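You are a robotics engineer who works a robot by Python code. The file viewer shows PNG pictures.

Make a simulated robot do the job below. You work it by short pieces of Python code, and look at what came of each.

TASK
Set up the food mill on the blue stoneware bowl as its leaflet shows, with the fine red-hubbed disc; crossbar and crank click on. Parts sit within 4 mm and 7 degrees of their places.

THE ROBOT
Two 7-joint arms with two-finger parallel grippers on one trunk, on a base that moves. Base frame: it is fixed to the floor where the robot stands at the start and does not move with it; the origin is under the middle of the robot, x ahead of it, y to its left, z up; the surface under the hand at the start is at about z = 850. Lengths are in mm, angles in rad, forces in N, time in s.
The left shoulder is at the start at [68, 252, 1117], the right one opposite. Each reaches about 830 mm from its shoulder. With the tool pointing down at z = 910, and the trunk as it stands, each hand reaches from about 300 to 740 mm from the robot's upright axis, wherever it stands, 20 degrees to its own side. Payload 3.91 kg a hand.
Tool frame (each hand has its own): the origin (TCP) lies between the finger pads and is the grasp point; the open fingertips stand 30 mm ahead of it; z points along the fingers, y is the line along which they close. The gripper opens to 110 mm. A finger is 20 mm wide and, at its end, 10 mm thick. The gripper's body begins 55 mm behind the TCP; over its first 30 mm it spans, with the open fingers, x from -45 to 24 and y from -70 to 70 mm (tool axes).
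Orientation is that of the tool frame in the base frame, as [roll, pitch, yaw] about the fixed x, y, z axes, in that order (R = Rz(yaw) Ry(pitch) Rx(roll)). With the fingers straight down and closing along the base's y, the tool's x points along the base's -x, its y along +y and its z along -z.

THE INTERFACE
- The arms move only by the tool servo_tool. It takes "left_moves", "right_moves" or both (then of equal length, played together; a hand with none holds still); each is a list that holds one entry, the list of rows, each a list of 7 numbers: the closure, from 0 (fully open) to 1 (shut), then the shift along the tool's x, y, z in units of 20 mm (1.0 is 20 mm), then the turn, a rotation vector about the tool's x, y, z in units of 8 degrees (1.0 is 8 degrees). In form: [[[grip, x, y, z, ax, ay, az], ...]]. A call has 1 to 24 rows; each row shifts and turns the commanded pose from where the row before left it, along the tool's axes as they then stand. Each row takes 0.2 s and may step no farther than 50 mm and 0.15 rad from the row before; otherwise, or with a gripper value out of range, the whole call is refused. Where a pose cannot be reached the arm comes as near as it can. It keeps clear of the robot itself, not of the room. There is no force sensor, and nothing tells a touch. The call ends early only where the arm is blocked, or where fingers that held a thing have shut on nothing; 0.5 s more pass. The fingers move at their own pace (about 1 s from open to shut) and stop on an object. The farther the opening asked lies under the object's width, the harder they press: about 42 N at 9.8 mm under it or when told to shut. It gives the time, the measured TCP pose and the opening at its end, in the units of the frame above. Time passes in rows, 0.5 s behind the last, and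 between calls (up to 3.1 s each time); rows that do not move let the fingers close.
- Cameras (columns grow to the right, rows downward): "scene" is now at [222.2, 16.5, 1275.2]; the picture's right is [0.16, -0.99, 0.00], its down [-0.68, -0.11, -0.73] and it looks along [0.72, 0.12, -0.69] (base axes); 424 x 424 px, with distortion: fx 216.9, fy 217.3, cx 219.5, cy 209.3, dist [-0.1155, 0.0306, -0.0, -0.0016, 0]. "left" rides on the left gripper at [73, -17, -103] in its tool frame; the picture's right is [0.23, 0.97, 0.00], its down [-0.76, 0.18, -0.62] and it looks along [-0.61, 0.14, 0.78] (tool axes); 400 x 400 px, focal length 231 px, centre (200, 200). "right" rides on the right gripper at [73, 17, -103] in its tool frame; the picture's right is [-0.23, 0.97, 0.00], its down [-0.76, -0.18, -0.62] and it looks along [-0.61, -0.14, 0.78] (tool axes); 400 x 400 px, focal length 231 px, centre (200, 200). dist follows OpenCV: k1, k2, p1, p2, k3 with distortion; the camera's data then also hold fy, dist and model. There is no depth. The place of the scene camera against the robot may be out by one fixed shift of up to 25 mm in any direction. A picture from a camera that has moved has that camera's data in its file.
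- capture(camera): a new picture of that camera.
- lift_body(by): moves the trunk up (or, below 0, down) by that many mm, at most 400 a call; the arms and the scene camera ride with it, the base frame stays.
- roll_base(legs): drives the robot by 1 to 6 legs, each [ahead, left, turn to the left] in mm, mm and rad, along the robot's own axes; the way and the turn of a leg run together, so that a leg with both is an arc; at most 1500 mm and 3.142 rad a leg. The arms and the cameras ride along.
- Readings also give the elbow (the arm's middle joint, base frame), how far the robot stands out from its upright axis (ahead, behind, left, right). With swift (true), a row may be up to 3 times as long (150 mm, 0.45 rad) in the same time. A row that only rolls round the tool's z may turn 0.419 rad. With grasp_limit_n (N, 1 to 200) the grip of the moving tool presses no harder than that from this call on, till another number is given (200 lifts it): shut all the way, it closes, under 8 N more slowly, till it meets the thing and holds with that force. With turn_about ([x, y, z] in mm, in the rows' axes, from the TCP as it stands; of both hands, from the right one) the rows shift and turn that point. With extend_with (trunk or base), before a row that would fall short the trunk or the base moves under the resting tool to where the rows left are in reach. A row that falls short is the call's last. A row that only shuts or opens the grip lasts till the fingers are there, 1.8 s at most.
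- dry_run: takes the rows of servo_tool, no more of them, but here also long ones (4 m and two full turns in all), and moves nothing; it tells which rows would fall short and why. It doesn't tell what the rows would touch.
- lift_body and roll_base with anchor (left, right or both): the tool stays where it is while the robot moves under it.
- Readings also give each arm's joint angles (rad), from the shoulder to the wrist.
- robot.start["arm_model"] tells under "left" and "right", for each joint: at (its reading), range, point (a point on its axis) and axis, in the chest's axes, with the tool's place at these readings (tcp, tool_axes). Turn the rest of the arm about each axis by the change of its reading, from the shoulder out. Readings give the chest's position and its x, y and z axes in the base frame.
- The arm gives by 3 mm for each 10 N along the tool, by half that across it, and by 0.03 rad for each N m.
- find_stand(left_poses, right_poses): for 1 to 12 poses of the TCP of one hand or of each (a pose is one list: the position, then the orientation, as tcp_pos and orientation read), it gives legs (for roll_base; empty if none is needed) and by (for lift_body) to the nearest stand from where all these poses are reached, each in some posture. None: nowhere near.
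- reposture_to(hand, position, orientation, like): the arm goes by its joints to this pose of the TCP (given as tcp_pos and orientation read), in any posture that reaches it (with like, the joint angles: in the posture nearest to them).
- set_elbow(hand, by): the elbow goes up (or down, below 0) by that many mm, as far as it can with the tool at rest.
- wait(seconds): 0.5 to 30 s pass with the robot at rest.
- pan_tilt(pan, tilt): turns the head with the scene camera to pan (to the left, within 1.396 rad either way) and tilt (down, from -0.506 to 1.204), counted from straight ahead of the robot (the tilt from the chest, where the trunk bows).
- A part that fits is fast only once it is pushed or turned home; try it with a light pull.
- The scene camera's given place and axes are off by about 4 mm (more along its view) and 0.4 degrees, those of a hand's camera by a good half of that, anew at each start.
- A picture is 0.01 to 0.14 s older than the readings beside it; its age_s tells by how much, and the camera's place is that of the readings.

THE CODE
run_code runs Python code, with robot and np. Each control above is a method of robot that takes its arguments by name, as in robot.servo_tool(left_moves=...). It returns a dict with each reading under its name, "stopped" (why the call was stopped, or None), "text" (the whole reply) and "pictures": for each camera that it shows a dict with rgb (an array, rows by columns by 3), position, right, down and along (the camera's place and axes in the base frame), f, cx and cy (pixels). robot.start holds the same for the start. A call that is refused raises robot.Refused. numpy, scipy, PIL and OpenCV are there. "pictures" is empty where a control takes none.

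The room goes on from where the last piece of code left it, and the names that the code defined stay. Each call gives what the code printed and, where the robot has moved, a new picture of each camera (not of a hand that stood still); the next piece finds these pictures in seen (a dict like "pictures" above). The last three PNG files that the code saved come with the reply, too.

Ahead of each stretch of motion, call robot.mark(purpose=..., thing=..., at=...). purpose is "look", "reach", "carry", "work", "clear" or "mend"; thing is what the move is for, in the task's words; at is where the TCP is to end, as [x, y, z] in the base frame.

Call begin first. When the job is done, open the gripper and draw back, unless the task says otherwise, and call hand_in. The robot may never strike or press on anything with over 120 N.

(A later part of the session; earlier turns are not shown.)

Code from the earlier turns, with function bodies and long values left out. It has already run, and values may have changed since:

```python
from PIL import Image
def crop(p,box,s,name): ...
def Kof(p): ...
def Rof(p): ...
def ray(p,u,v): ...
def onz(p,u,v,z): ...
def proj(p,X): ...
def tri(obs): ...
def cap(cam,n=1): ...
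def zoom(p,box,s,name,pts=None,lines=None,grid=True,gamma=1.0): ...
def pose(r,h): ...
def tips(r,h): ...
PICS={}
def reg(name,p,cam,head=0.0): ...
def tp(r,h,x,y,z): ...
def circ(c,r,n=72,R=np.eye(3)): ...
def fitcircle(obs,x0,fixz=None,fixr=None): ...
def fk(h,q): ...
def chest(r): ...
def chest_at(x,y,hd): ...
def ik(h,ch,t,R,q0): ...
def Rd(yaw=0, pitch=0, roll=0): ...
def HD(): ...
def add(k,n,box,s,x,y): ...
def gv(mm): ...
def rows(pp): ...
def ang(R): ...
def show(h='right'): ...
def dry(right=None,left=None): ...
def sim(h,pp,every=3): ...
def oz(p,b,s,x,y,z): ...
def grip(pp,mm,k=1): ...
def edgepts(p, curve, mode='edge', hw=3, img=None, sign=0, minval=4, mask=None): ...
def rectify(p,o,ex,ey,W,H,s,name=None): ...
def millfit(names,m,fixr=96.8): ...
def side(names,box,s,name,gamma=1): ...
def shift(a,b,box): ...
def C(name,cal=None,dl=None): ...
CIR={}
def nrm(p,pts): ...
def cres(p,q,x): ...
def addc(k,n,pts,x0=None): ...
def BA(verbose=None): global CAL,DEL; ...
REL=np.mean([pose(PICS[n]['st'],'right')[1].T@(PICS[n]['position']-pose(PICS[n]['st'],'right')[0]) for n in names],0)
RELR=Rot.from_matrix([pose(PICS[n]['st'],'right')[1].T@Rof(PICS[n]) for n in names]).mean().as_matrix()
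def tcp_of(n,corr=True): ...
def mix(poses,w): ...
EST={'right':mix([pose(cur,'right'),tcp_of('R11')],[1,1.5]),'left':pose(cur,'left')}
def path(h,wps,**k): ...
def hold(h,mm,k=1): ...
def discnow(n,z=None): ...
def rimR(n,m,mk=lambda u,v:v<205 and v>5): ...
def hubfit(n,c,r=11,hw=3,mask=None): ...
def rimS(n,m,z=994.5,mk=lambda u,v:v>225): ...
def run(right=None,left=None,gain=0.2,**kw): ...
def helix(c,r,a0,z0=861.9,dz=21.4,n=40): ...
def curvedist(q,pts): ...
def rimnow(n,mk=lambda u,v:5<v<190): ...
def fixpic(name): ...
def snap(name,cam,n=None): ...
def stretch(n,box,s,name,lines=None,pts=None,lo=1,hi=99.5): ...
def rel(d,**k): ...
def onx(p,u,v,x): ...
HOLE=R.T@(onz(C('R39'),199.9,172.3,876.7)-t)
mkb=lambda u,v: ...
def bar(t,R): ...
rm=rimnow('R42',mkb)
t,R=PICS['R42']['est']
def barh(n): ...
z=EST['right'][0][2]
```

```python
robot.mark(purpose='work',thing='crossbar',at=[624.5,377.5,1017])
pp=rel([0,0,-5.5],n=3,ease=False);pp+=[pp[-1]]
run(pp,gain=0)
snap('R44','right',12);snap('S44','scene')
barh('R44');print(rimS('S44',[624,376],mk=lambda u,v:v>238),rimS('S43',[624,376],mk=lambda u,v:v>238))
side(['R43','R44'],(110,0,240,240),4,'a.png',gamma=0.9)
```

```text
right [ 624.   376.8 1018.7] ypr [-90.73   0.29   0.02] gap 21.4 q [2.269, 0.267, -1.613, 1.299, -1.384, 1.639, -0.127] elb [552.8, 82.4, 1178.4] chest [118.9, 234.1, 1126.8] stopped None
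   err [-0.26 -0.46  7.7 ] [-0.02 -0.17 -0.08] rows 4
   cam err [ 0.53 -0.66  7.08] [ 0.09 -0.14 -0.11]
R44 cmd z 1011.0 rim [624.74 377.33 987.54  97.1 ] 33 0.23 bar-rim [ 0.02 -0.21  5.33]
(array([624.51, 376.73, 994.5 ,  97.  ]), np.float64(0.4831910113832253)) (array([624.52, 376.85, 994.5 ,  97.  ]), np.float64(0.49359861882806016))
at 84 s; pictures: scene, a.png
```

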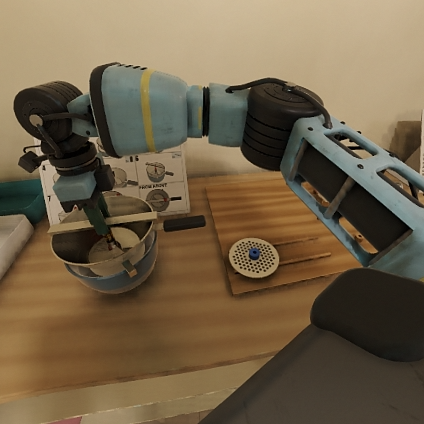

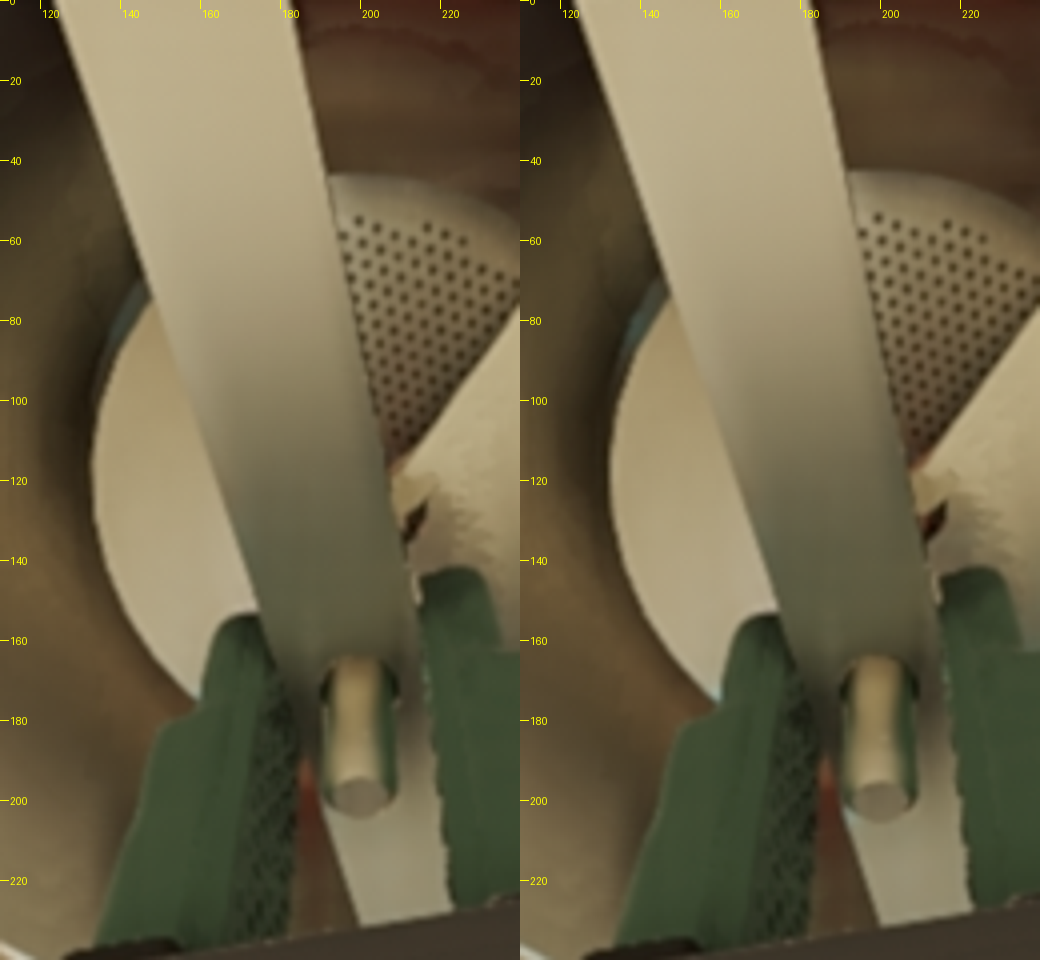

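```python
run(rel([0,0,11],n=4),gain=0)
snap('R45','right',12);snap('S45','scene');snap('L45','left')
barh('R45');print(rimS('S45',[624,376],mk=lambda u,v:v>238))
print('handle',shift('S44','S45',(165,208,212,235)),'leg',shift('S44','S45',(120,258,142,280)),'ref',shift('S44','S45',(228,235,285,300)))
side(['R44','R45'],(110,0,240,240),4,'a.png',gamma=0.9)
side(['S44','S45'],(45,190,175,300),4,'b.png',gamma=0.8)
```

```text
right [ 624.7  378.4 1018.9] ypr [-90.62  -0.    -0.32] gap 21.4 q [2.271, 0.267, -1.609, 1.297, -1.381, 1.641, -0.127] elb [554.4, 81.4, 1183.8] chest [120.6, 235.5, 1126.1] stopped None
   err [ 0.44  1.14 -3.1 ] [0.27 0.17 0.04] rows 4
   cam err [ 2.   -0.47 -3.  ] [ 0.21  0.08 -0.06]
R45 cmd z 1022.0 rim [625.58 376.86 996.57  97.1 ] 17 0.28 bar-rim [-0.91  0.33  7.3 ]
(array([626.37, 378.71, 994.5 ,  97.  ]), np.float64(0.5264982372015269))
handle [-0.04 -0.26] leg [-0.35 -0.08] ref [0.52 0.16]
at 85 s; pictures: scene, a.png, b.png
```

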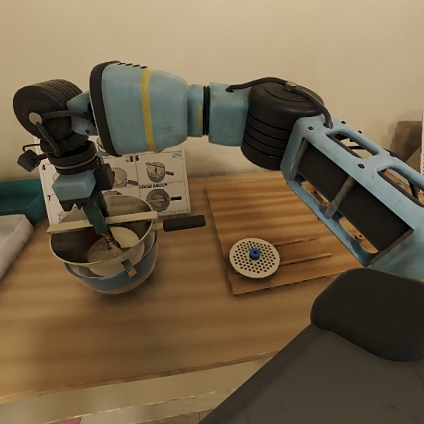

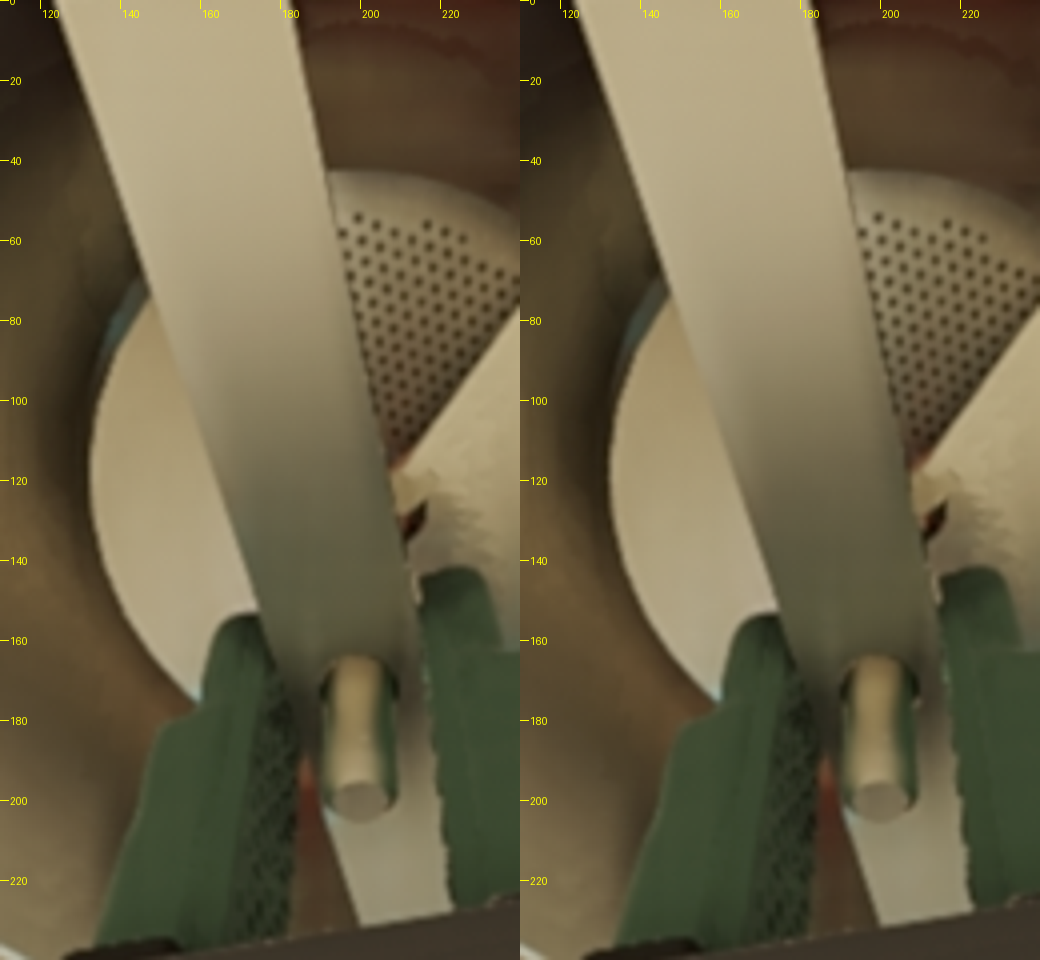

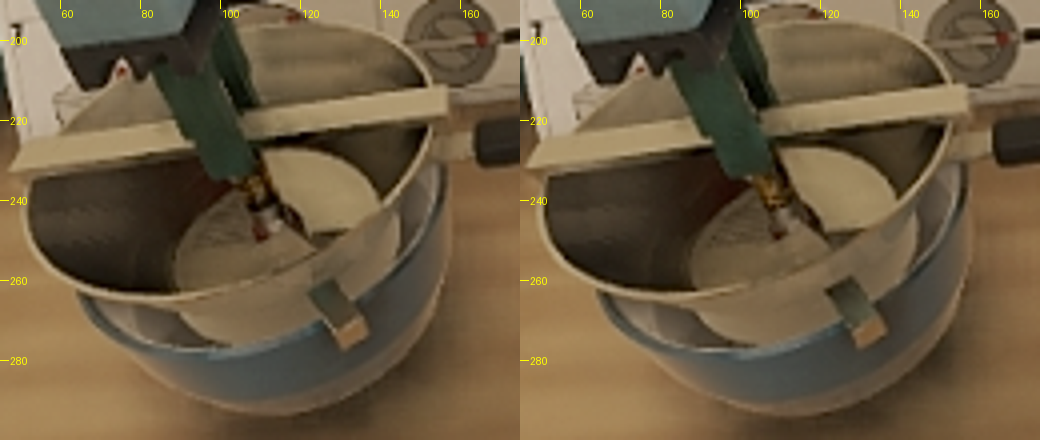

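```python
def barh(n):
    p=C(n);t,R=PICS[n]['est'];h=t+R@HOLE;x=np.r_[h-[0,0,5.5],97.1]
    for i in range(2):
        e=rimR(n,x[:3],mkb);x,er=fitcircle([(p,e)],x,fixr=97.1)
    print(n,'rim',x,len(e),round(er,2),'bar-rim',h-x[:3]);return x
for n in('R43','R44','R45'):barh(n)
for a,b in(('R43','R44'),('R44','R45')):print(a,b,shift(a,b,(185,190,215,210)),shift(a,b,(20,90,45,130)),shift(a,b,(355,90,380,130)))
print('L mill',shift('L43','L45',(0,85,60,140)),'ref',shift('L43','L45',(150,0,400,160)),'bowl',shift('L43','L45',(70,85,95,135)))
print('S bowl',shift('S44','S45',(85,283,130,300)),'rim',shift('S44','S45',(45,245,100,270)))
side(['L43','L45'],(0,60,100,200),5,'a.png')
```

```text
R43 rim [624.64 376.87 992.14  97.1 ] 35 0.26 bar-rim [0.1  0.27 6.24]
R44 rim [624.74 377.33 987.55  97.1 ] 33 0.23 bar-rim [ 0.02 -0.2   5.33]
R45 rim [624.36 377.67 998.53  97.1 ] 35 0.28 bar-rim [ 0.31 -0.48  5.34]
R43 R44 [0.09 0.85] [-1.82 -2.59] [ 1.13 -0.58]
R44 R45 [-0. -0.] [-0.05  0.04] [0.01 0.85]
L mill [0.44 0.34] ref [ 0.07 -0.15] bowl [ 0.01 -0.25]
S bowl [0.02 0.26] rim [-0.81 -0.56]
at 85 s; pictures: a.png
```

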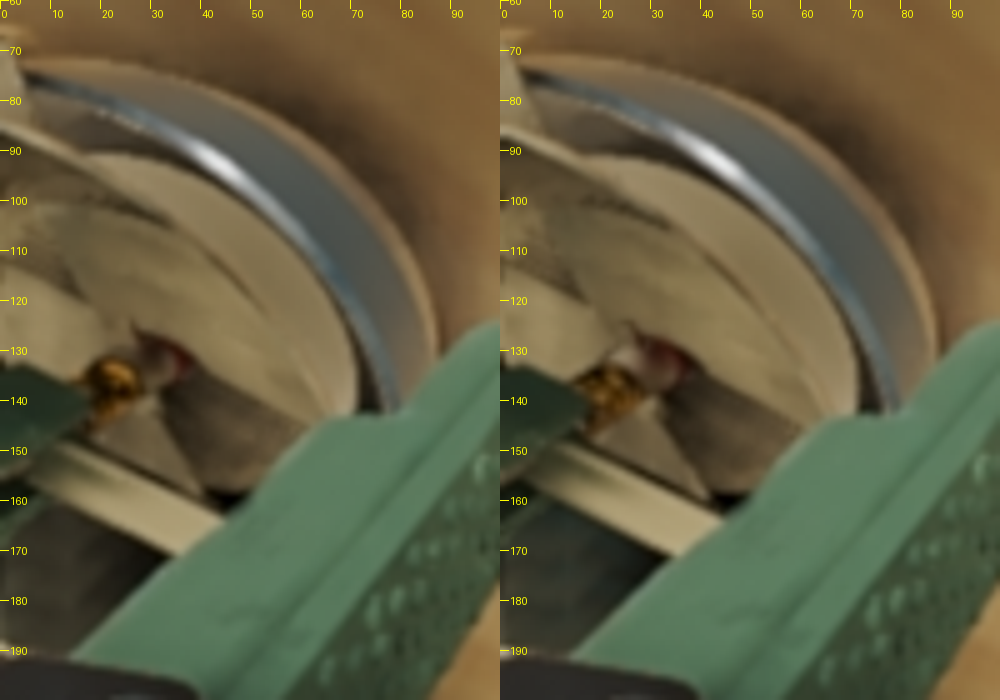

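```python
run(rel([-0.2,-0.2,-4.2],n=2),gain=0)
snap('S46','scene');x,e=rimS('S46',[624,376],mk=lambda u,v:v>238);print(x,e)
if np.hypot(x[0]-624.5,x[1]-376.8)<1.8:
    robot.mark(purpose='clear',thing='crossbar',at=[625,355,1080])
    run(hold('right',44))
    snap('R47','right',12)
    run(rel([[0,0,46],[0.5,-22,63]],step=30))
    snap('R48','right',16);snap('S48','scene')
    print(rimS('S48',[624,376],mk=lambda u,v:v>238));rimnow('R48',mkb)
    zoom(C('R48'),(60,0,340,240),3.7,'a.png',gamma=0.9)
ims=[np.array(zoom(C(n),(u-15,v-22,u+15,v+22),8.7,'t.jpg',gamma=0.8)) for n,u,v in(('S0',324,186),('S1',272,63),('S38',322,194),('R0',183,226))]
Image.fromarray(np.hstack(ims)).save('c.png')
zoom(C('R31'),(260,170,400,230),7.5,'b.png',gamma=0.8)
```

```text
right [ 625.5  378.1 1017.4] ypr [-90.73   0.06  -0.09] gap 21.4 q [2.271, 0.267, -1.611, 1.304, -1.386, 1.639, -0.124] elb [553.7, 79.6, 1183.4] chest [120.3, 235.4, 1126.3] stopped None
   err [ 1.44  1.04 -0.4 ] [ 0.21 -0.06 -0.08] rows 2
   cam err [0.28 0.39 0.18] [ 0.11 -0.08 -0.14]
[624.86 377.63 994.5   97.  ] 0.29742444008561336
right [ 625.5  378.2 1017.6] ypr [-90.73   0.06  -0.09] gap 44.2 q [2.271, 0.267, -1.611, 1.3, -1.384, 1.639, -0.126] elb [551.5, 79.3, 1182.8] chest [120.1, 235.3, 1126.2] stopped None
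   err [ 1.44  1.14 -0.2 ] [ 0.21 -0.06 -0.08] rows 1
   cam err [0.25 0.57 0.39] [ 0.1  -0.05 -0.12]
right [ 624.1  355.6 1078.8] ypr [-90.73   0.06  -0.09] gap 44.2 q [2.358, 0.309, -1.557, 1.307, -1.326, 1.742, -0.141] elb [550.7, 63.4, 1211.4] chest [120.1, 235.4, 1126.2] stopped None
   err [-0.61  0.38 -2.03] [ 0.18 -0.05 -0.06] rows 4
   cam err [-0.08 -0.59 -0.58] [ 0.08 -0.13 -0.06]
(array([624.97, 377.79, 994.5 ,  97.  ]), np.float64(0.1833403306883591))
R48 rim 53 [625.23 377.72 994.27  97.1 ] 0.08
at 88 s; pictures: scene, right, a.png, c.png, b.png
```

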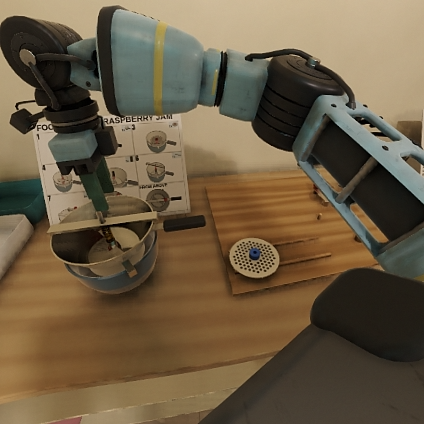

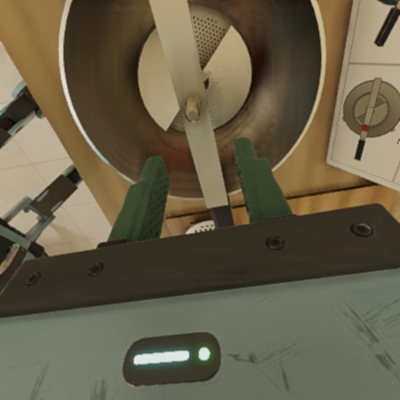

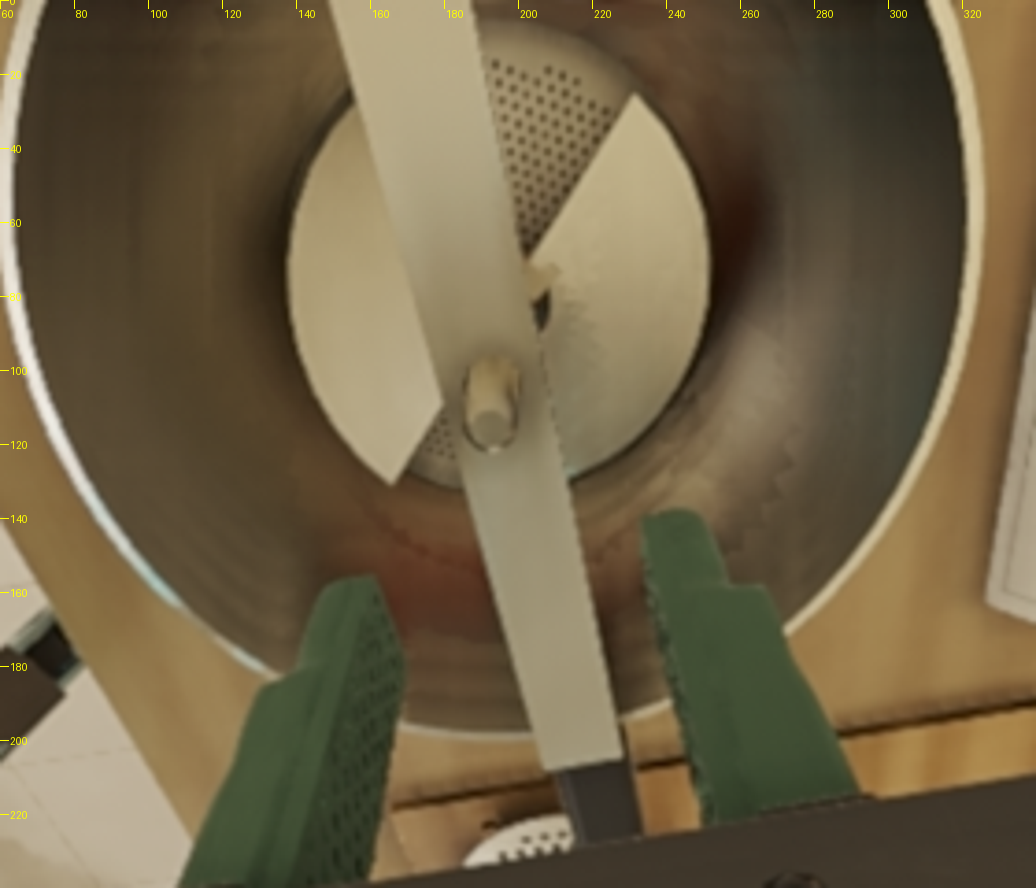

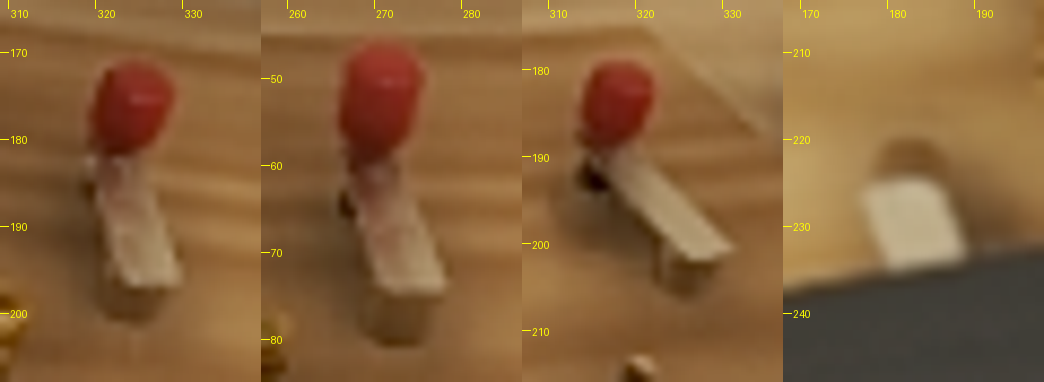

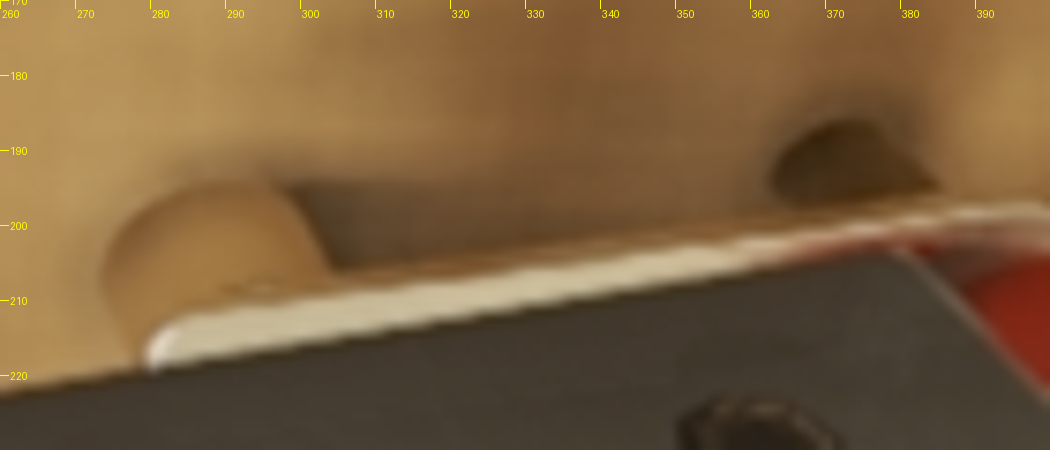

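```python
R31=C('R31');R30=C('R30');b=(260,170)
hb31=np.array([(100,275),(115,235),(160,197),(215,181),(270,183)])/7.5+b
for z in(856,858,860): print(fitcircle([(R31,hb31)],[735,-222,z,11],fixz=z,fixr=11),fitcircle([(R31,hb31)],[735,-222,z,11],fixz=z))
print('knobtop',tri([(C('S0'),324.6,173.5),(C('S1'),271,48.7),(C('S38'),318.4,181.2),(R30,240+800/6.5,100+567/6.5)]))
print('arm end',tri([(C('S0'),326,196.6),(C('S1'),274,74.3),(C('S38'),327.8,201.4),(C('R0'),181.8,224.2)]))
for z in(878,882):
    print([oz(R30,(240,100),6.5,x,y,z) for x,y in[(215,455),(600,400),(275,571),(610,511)]],oz(R31,b,7.5,220,313,z),oz(R31,b,7.5,700,247,z))
R48=C('R48');print('shaft-rim',oz(R48,(60,0),3.7,490,429,1027.5)[:2]-rimnow('R48',mkb)[:2])
pp=path('right',[((640,250,1080),Rd(-78)),((725,-170,1005),Rd(-10)),((735,-225,965),Rd(0),44)],blend=1.5,step=45)
sim('right',pp,4);dry(pp)
```

```text
(array([ 734.82, -229.24,  856.  ,   11.  ]), np.float64(0.20438156859565723)) (array([ 735.34, -230.17,  856.  ,   11.84]), np.float64(0.06917458986284022))
(array([ 734.34, -227.55,  858.  ,   11.  ]), np.float64(0.1694781493602293)) (array([ 734.75, -228.31,  858.  ,   11.68]), np.float64(0.06917457263823168))
(array([ 733.86, -225.87,  860.  ,   11.  ]), np.float64(0.13643435877293011)) (array([ 734.17, -226.45,  860.  ,   11.52]), np.float64(0.06917462157687501))
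knobtop (array([ 799.74, -229.14,  905.71]), [array([0.08, 0.06]), array([-0.06,  0.03]), array([ 0.04, -0.11]), array([-0.07, -0.31])])
arm end (array([ 724.99, -226.57,  876.03]), [array([-0.45, -0.07]), array([0.07, 0.53]), array([0.43, 0.19]), array([0.14, 0.81])])
[array([ 735.52, -215.57,  878.  ]), array([ 786.67, -218.25,  878.  ]), array([ 743.6 , -237.69,  878.  ]), array([ 790.36, -237.44,  878.  ])] [ 730.04 -216.43  878.  ] [ 773.86 -218.3   878.  ]
[array([ 734.62, -212.9 ,  882.  ]), array([ 784.63, -215.51,  882.  ]), array([ 742.52, -234.52,  882.  ]), array([ 788.24, -234.28,  882.  ])] [ 728.84 -212.5   882.  ] [ 771.26 -214.31  882.  ]
R48 rim 53 [625.23 377.72 994.27  97.1 ] 0.08
shaft-rim [0.37 0.4 ]
0 [ 624.65  355.18 1080.6 ] [-90.69   0.21  -0.12] [ 2.36  0.31 -1.56  1.31 -1.32  1.75 -0.14] 0.0 [ 549.86   62.54 1211.21]
4 [ 646.04  224.47 1072.77] [-73.23   0.03  -0.02] [ 2.35  0.69 -1.53  1.61 -1.34  1.78 -0.52] 0.0 [ 551.04  -60.85 1193.95]
8 [ 678.89   57.84 1045.68] [-46.89   0.    -0.  ] [ 2.31  1.1  -1.53  1.72 -1.42  1.8  -1.28] 0.0 [ 502.45 -183.91 1160.23]
12 [ 712.11 -106.82 1013.59] [-20.13  -0.     0.  ] [ 2.27  1.36 -1.56  1.55 -1.53  1.79 -2.2 ] 0.0 [ 445.66 -247.69 1137.01]
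16 [ 735. -225.  965.] [ 0. -0.  0.] [ 2.2   1.43 -1.61  1.25 -1.58  1.67 -2.93] 0.0 [ 429.79 -260.57 1125.85]
every row is in reach
at 88 s; pictures: scene
```

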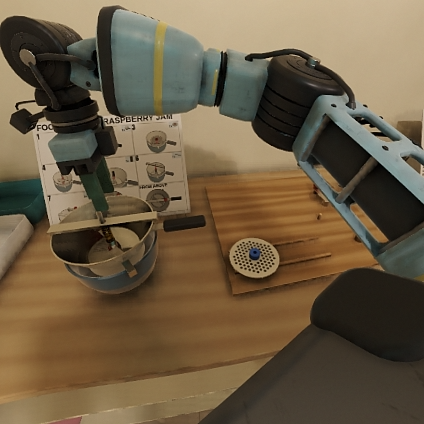

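```python
robot.mark(purpose='reach',thing='crank',at=[734.7,-228,893])
pp=path('right',[((640,250,1080),Rd(-78)),((725,-170,1000),Rd(-10)),((734.7,-228,950),Rd(-1.5),46)],blend=1.5,step=45)
run(pp)
snap('R49','right',16);snap('S49','scene')
zoom(C('R49'),(160,105,250,225),8.5,'a.png',gamma=0.9,lines=[circ([734.7,-228.3,858],11.6)])
zoom(C('S49'),(40,180,215,305),6,'b.png',gamma=0.8)
```

```text
right [ 733.3 -227.2  948.3] ypr [-1.7   0.06  0.38] gap 44.2 q [2.117, 1.44, -1.564, 1.253, -1.576, 1.625, -2.901] elb [425.8, -263.9, 1119.2] chest [119.8, 235.2, 1126.5] stopped None
   err [-1.4  0.8 -1.7] [ 0.38 -0.07 -0.2 ] rows 16
   cam err [-0.92 -0.96 -1.48] [ 0.42 -0.   -0.22]
at 91 s; pictures: scene, right, a.png, b.png
```

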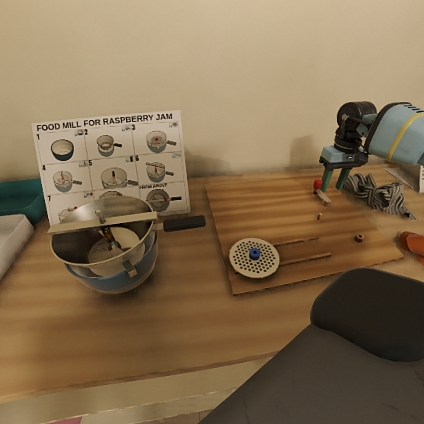

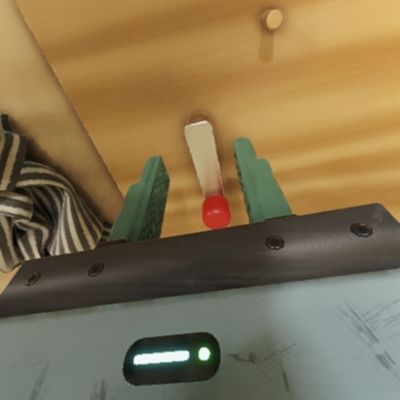

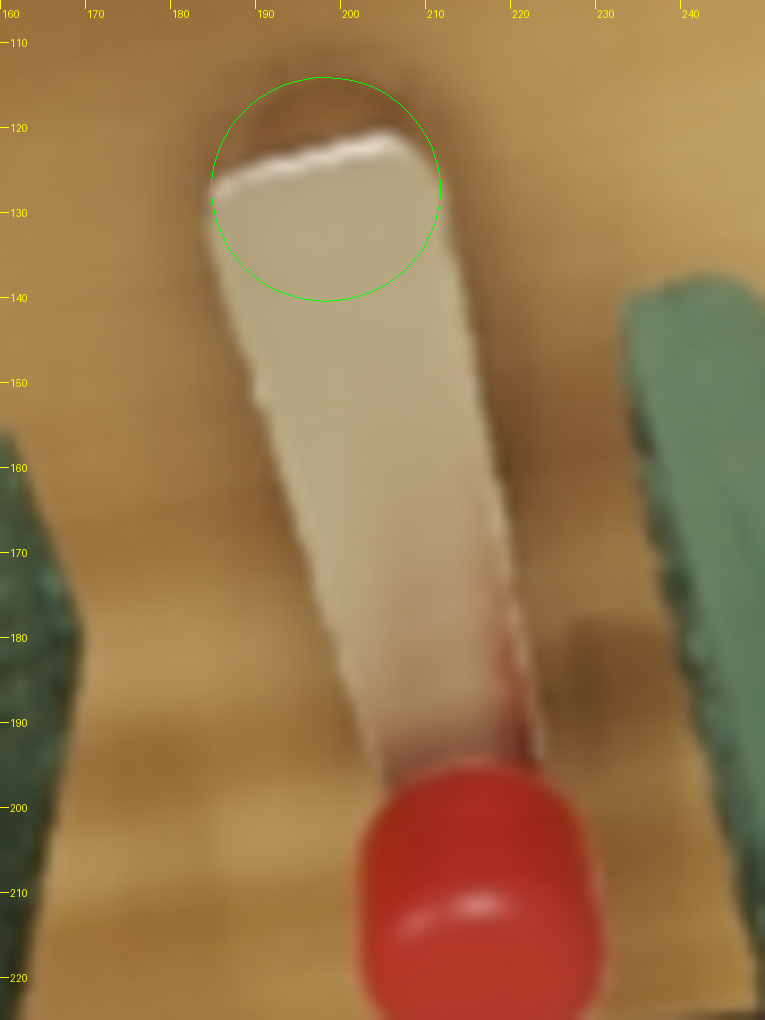

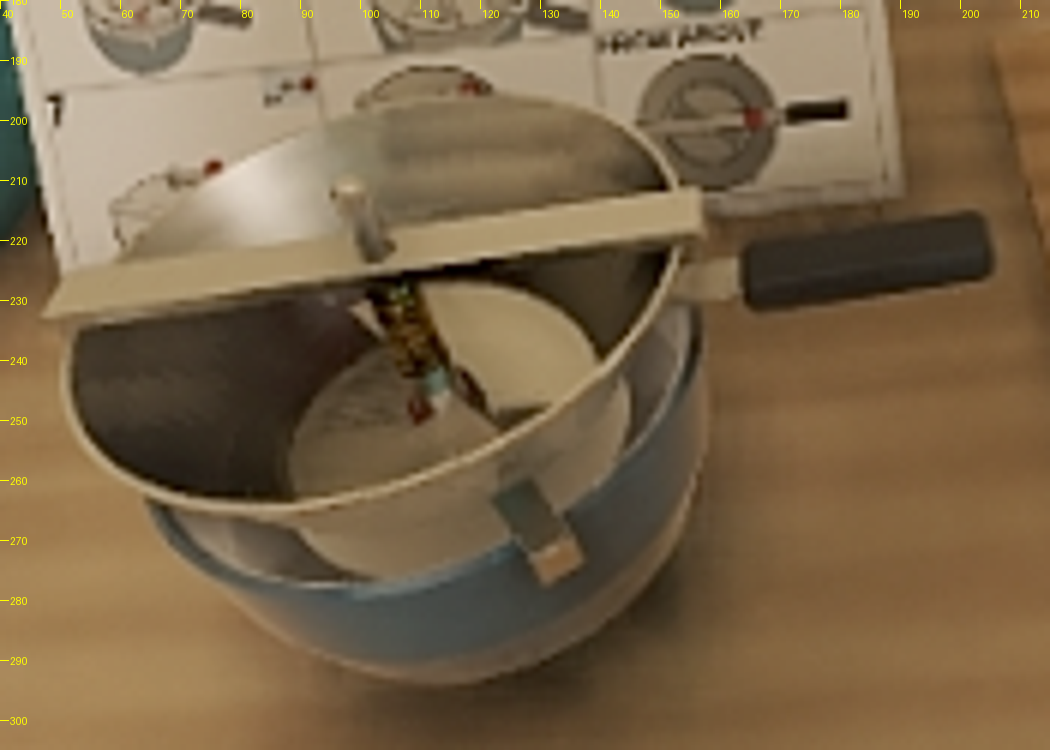

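```python
for n,d in(('R49',[-0.6,-0.2,-0.9]),):
    PICS[n]['position']=PICS[n]['position']+d;PICS[n]['est']=(PICS[n]['est'][0]+d,PICS[n]['est'][1])
R49=C('R49');b=(160,105)
for z in(876,877,878):
    print(z,[oz(R49,b,8.5,x,y,z)[:2] for x,y in[(218,280),(350,700),(447,220),(532,680),(305,150)]],[oz(R30,(240,100),6.5,x,y,z)[:2] for x,y in[(215,455),(600,400),(275,571),(610,511)]])
hb49=np.array([(243,130),(270,95),(320,78),(370,85),(400,105)])/8.5+b
print(fitcircle([(R31,hb31),(R49,hb49)],[735,-228,858,11.5]))
print(oz(R49,b,8.5,490,975,905.7))
stretch('R49',(178,108,220,145),22,'a.png',hi=70)
```

```text
876 [array([ 732.53, -238.67]), array([ 782.66, -238.79]), array([ 732.38, -216.49]), array([ 785.22, -218.96]), array([ 722.71, -227.47])] [array([ 735.97, -216.91]), array([ 787.69, -219.62]), array([ 744.14, -239.27]), array([ 791.42, -239.02])]
877 [array([ 732.13, -238.51]), array([ 781.98, -238.62]), array([ 731.98, -216.45]), array([ 784.51, -218.9 ]), array([ 722.36, -227.37])] [array([ 735.74, -216.24]), array([ 787.18, -218.93]), array([ 743.87, -238.48]), array([ 790.89, -238.23])]
878 [array([ 731.72, -238.34]), array([ 781.29, -238.46]), array([ 731.57, -216.41]), array([ 783.81, -218.85]), array([ 722.01, -227.26])] [array([ 735.52, -215.57]), array([ 786.67, -218.25]), array([ 743.6 , -237.69]), array([ 790.36, -237.44])]
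(array([ 734.35, -227.73,  858.9 ,   11.82]), np.float64(0.293596751530485))
[ 799.22 -228.65  905.7 ]
at 91 s; pictures: a.png
```

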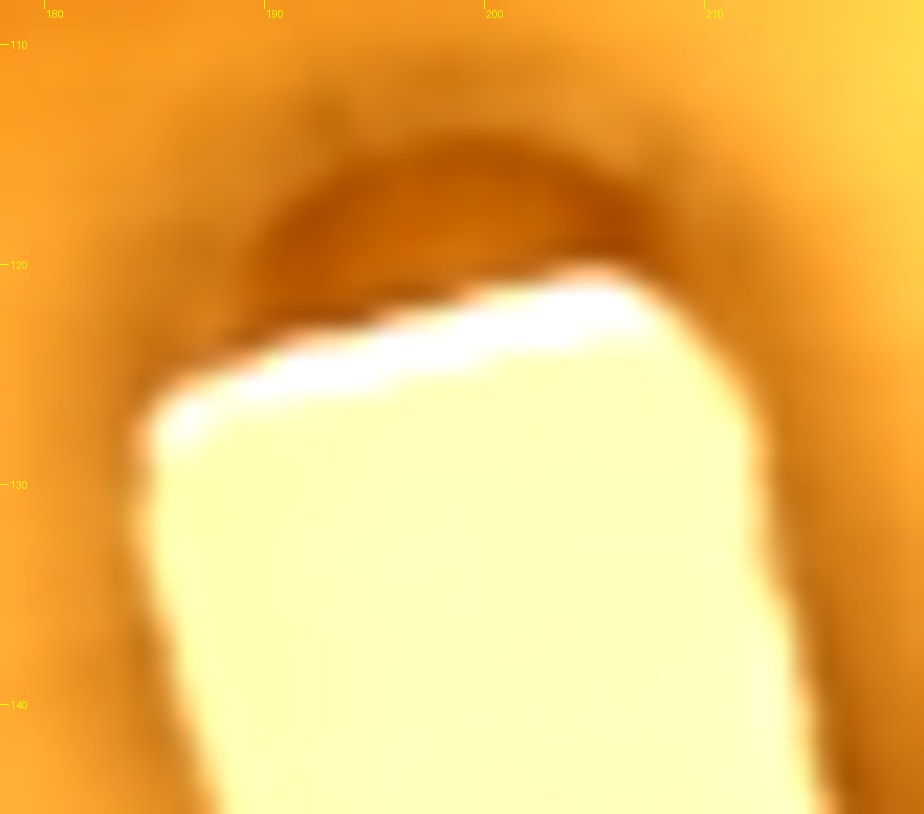

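```python
EST['right']=(PICS['R49']['est'][0],mix([EST['right'],PICS['R49']['est']],[1,1])[1])
run(grip(path('right',[((734.3,-227.6,920),Rd(-1.4)),((734.3,-227.6,894),Rd(-1.4),36)],step=20),0))
snap('R50','right',16);snap('S50','scene')
HUB0=np.array([734.3,-227.6,858.7])
zoom(C('R50'),(160,125,250,235),9,'a.png',gamma=0.8,lines=[circ(HUB0,11.7)],pts=[[722.3,-227.35,877],[734.3,-227.6,877]])
```

```text
right [ 733.6 -227.   892. ] ypr [-1.41 -0.06  0.09] gap 20.2 q [2.0, 1.433, -1.602, 1.248, -1.548, 1.477, -2.906] elb [426.8, -261.7, 1112.5] chest [119.9, 235.2, 1126.5] stopped None
   err [-0.7  0.6 -2. ] [ 0.09  0.06 -0.01] rows 5
   cam err [ 0.63  0.33 -1.01] [-0.01 -0.02  0.03]
at 93 s; pictures: scene, right, a.png
```

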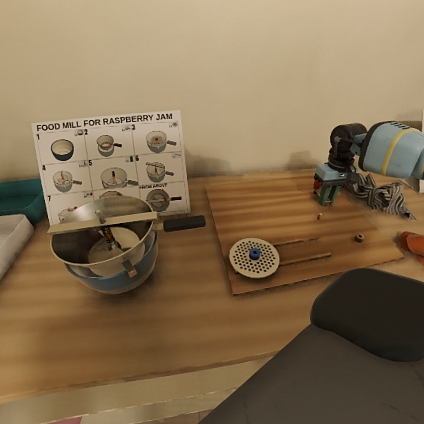

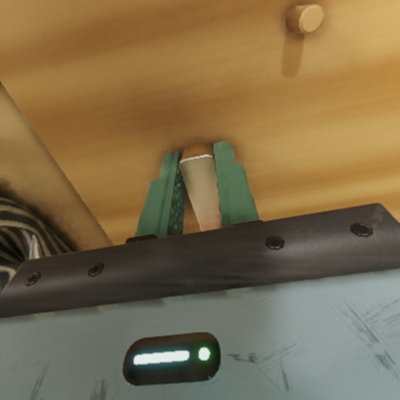

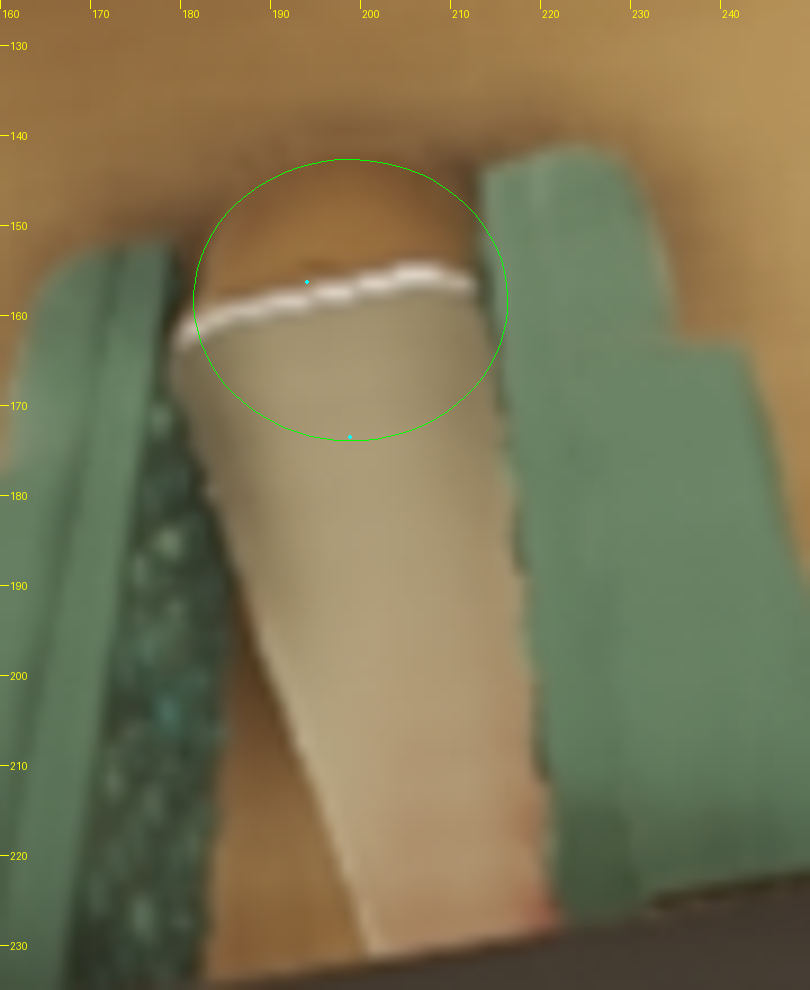

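```python
R50=C('R50');t,R=PICS['R50']['est'];b=(160,125)
hb=np.array([(205,255),(235,208),(285,175),(345,164),(410,174),(455,205)])/9+b
print(fitcircle([(R50,hb)],list(HUB0)+[11],fixz=859.3,fixr=11.2),oz(R50,b,9,313,289,877.6))
SOCK=R.T@(np.array([734.2,-227.2,859.3])-t);print(SOCK)
robot.mark(purpose='carry',thing='crank',at=[625,378,1048])
t,R=EST['right']
pp=path('right',[(t+[0,3,60],None),((655,170,1090),Rd(-65)),((625.0,377.5,1097),Rd(-90.6))],blend=1.0,step=43)
dry(pp);run(pp)
snap('R51','right',16);snap('S51','scene')
rm=rimnow('R51',mkb);t,R=PICS['R51']['est'];print('shaft',rm[:2]+[0.37,0.4],'sock',t+R@SOCK)
side(['R50','R51'],(170,115,230,235),8,'a.png',gamma=0.9)
zoom(C('S51'),(55,150,165,250),9,'b.png',gamma=0.8)
stretch('R51',(176,115,222,165),20,'c.png',lines=[circ(np.r_[rm[:2]+[0.37,0.4],rm[2]+33.3],3.9),circ(t+R@SOCK,11.1)])
```

```text
(array([ 733.78, -227.7 ,  859.3 ,   11.2 ]), np.float64(0.06937581609485376)) [ 722.59 -227.02  877.6 ]
[ 0.12  0.28 34.42]
every row is in reach
right [ 623.8  378.6 1097.3] ypr [-90.5    0.17  -0.03] gap 20.2 q [2.389, 0.225, -1.56, 1.19, -1.306, 1.765, -0.171] elb [541.2, 89.0, 1221.7] chest [119.0, 234.4, 1125.9] stopped None
   err [-1.2  1.1  0.3] [-0.17  0.04  0.1 ] rows 18
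   cam err [-1.7   0.37  1.02] [-0.16  0.17 -0.01]
R51 rim 65 [626.52 377.02 994.28  97.1 ] 0.07
shaft [626.89 377.42] sock [ 624.92  377.65 1062.73]
at 97 s; pictures: scene, right, a.png, b.png, c.png
```

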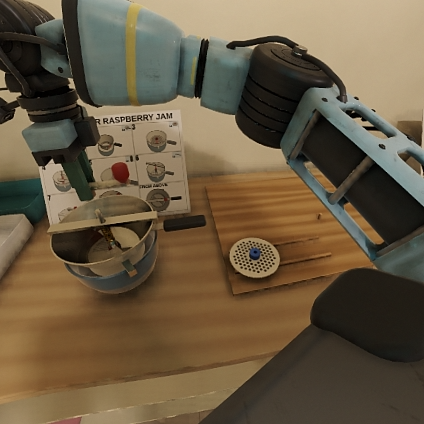

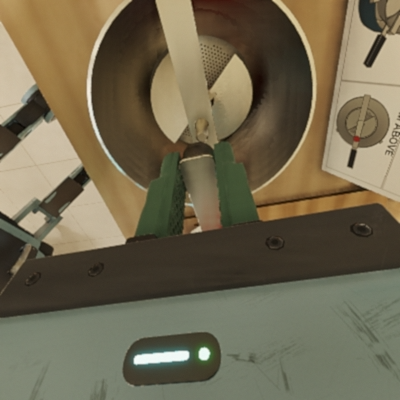

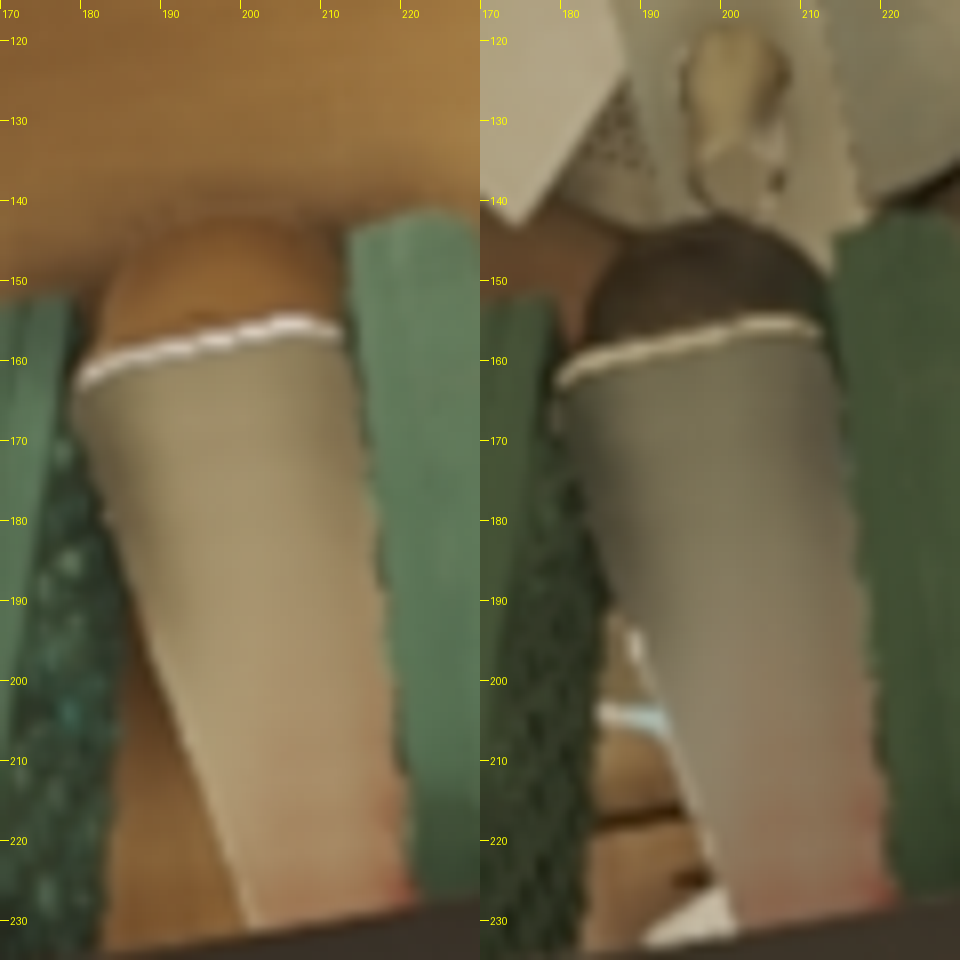

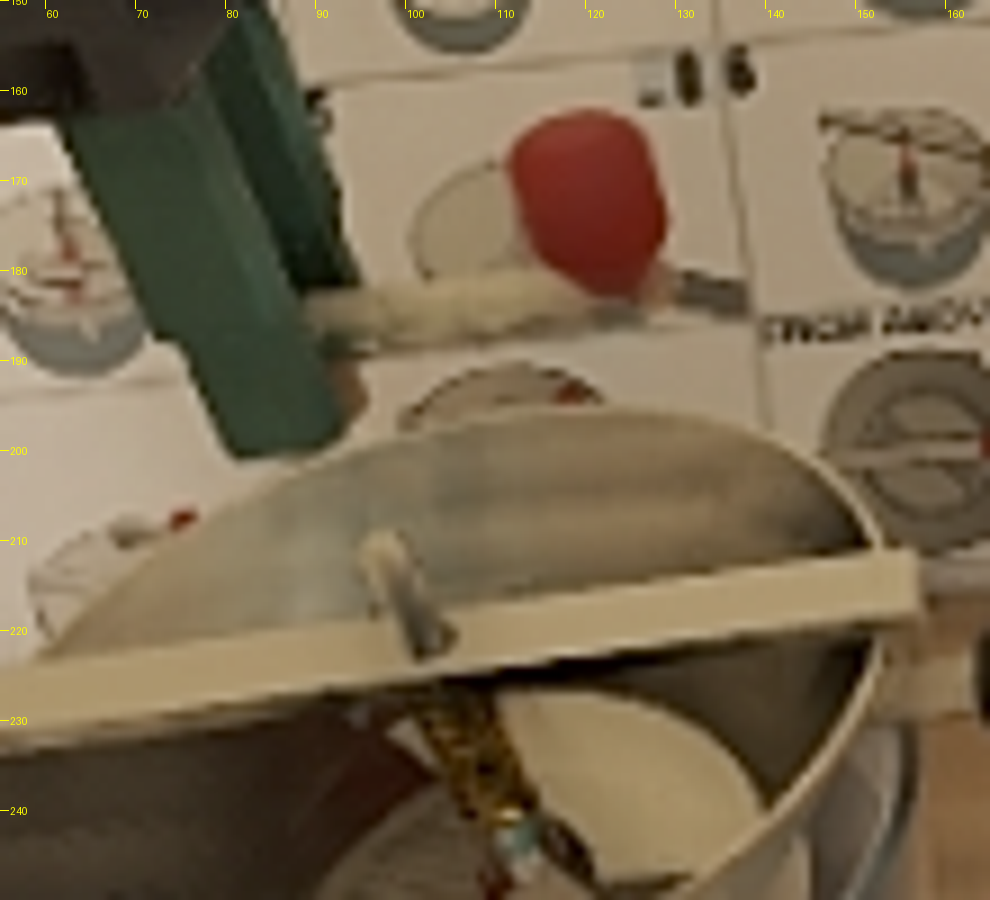

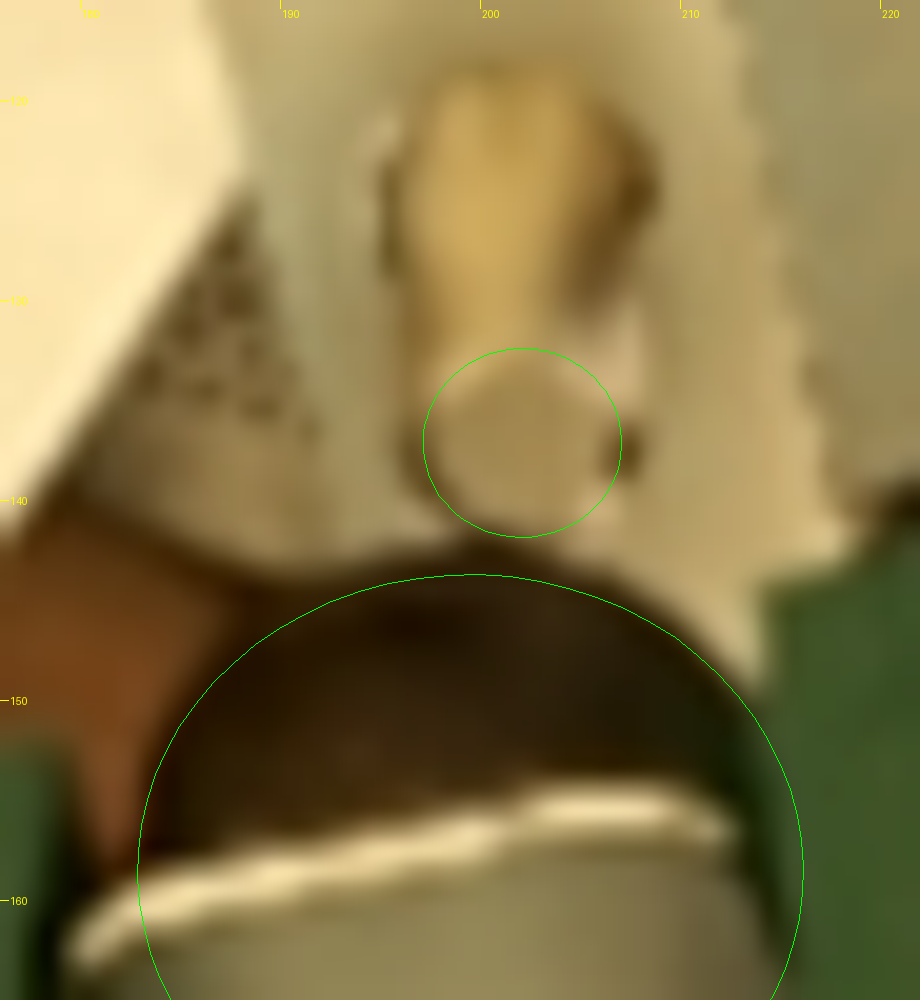

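```python
SOCK=SOCK+[0.2,0,0];SO=np.array([0.22,0.2])
EST['right']=PICS['R51']['est']
run(rel([1.85,-0.7,-31],step=13))
snap('R52','right',16)
def crk(n):
    t,R=PICS[n]['est'];p=C(n);x=np.r_[625.5,377.5,994.3+t[2]-tcp_raw(n)[2],97.1]
    for i in range(3):
        e=rimR(n,x[:3],mkb);x,er=fitcircle([(p,e)],x,fixr=97.1)
    d=t+R@SOCK-np.r_[x[:2]+SO,x[2]+33.3];print(n,'rim',x,len(e),round(er,2),'socket-shaft top',d);return d
def tcp_raw(n):
    o,Rc=PICS[n]['raw'];return (o-Rc@RELR.T@REL+pose(PICS[n]['st'],'right')[0])/2
d=crk('R52')
side(['R51','R52'],(170,115,230,235),8,'a.png',gamma=0.9)
```

```text
right [ 624.8  378.7 1064.6] ypr [-90.5    0.06  -0.15] gap 20.2 q [2.34, 0.244, -1.578, 1.236, -1.337, 1.714, -0.157] elb [545.4, 86.9, 1206.3] chest [119.1, 234.1, 1125.9] stopped None
   err [-1.75  1.77 -1.55] [0.11 0.05 0.05] rows 4
   cam err [-0.83 -0.19 -1.05] [ 0.1   0.07 -0.04]
R52 rim [625.32 377.08 995.14  97.1 ] 61 0.08 socket-shaft top [0.96 0.05 3.04]
at 98 s; pictures: scene, right, a.png
```

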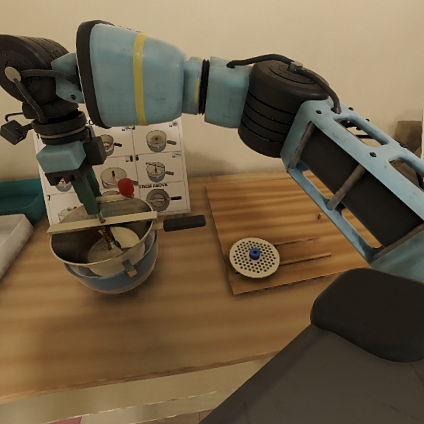

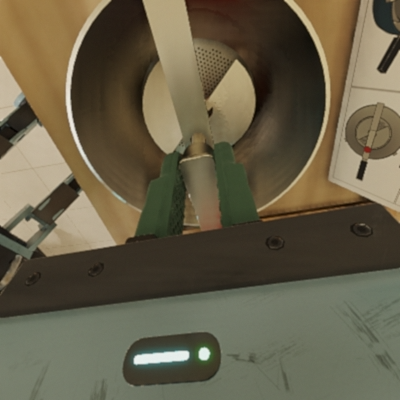

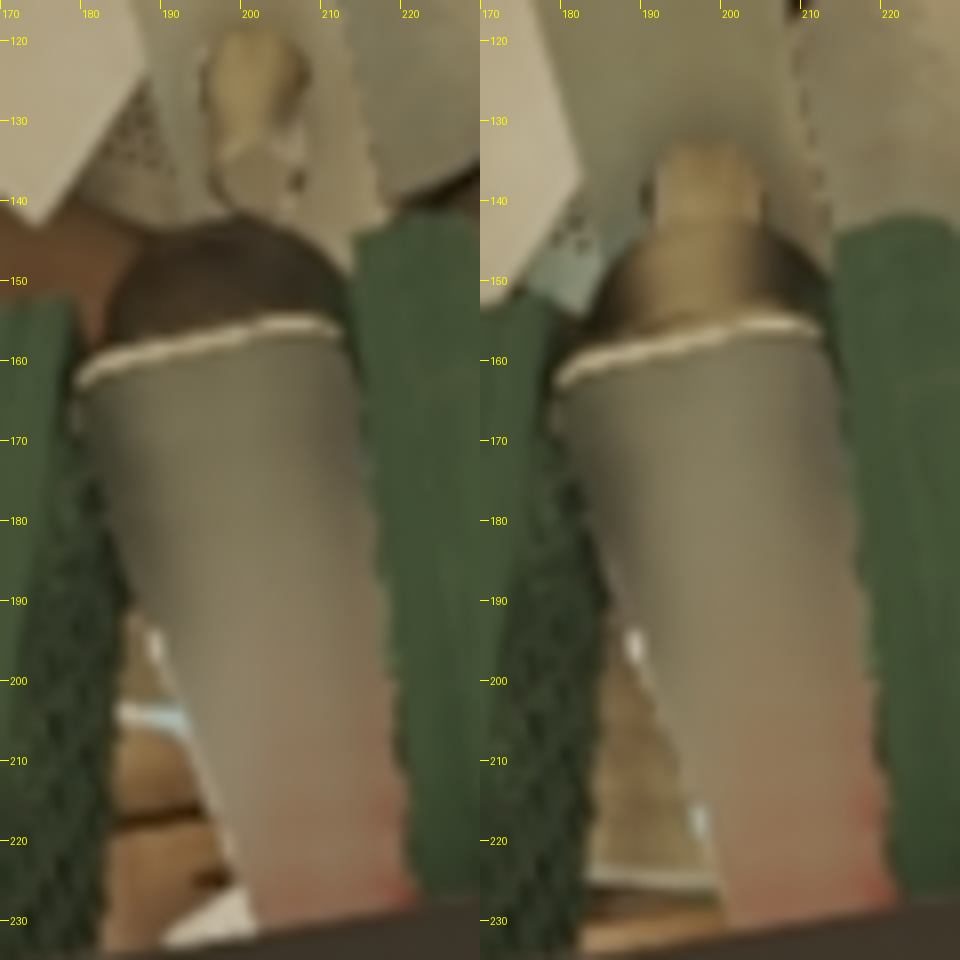

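```python
run(rel([[-0.85,0,-1],[-0.85,0,-12]],step=4),gain=0)
snap('R53','right',16);d=crk('R53');print(shift('R52','R53',(183,152,212,165)))
side(['R52','R53'],(170,115,230,235),8,'a.png',gamma=0.9)
```

```text
right [ 625.5  376.6 1052.8] ypr [-90.5    0.06  -0.03] gap 20.2 q [2.325, 0.255, -1.585, 1.258, -1.347, 1.695, -0.148] elb [550.1, 82.9, 1198.5] chest [119.2, 234.1, 1125.9] stopped None
   err [ 0.04 -0.45 -1.1 ] [ 0.09 -0.08  0.05] rows 5
   cam err [ 0.68 -0.75 -0.61] [ 0.06 -0.05 -0.01]
R53 rim [624.92 377.7  995.07  97.1 ] 57 0.09 socket-shaft top [ 0.57 -0.58 -8.89]
[-0.64 -0.04]
at 99 s; pictures: scene, right, a.png
```

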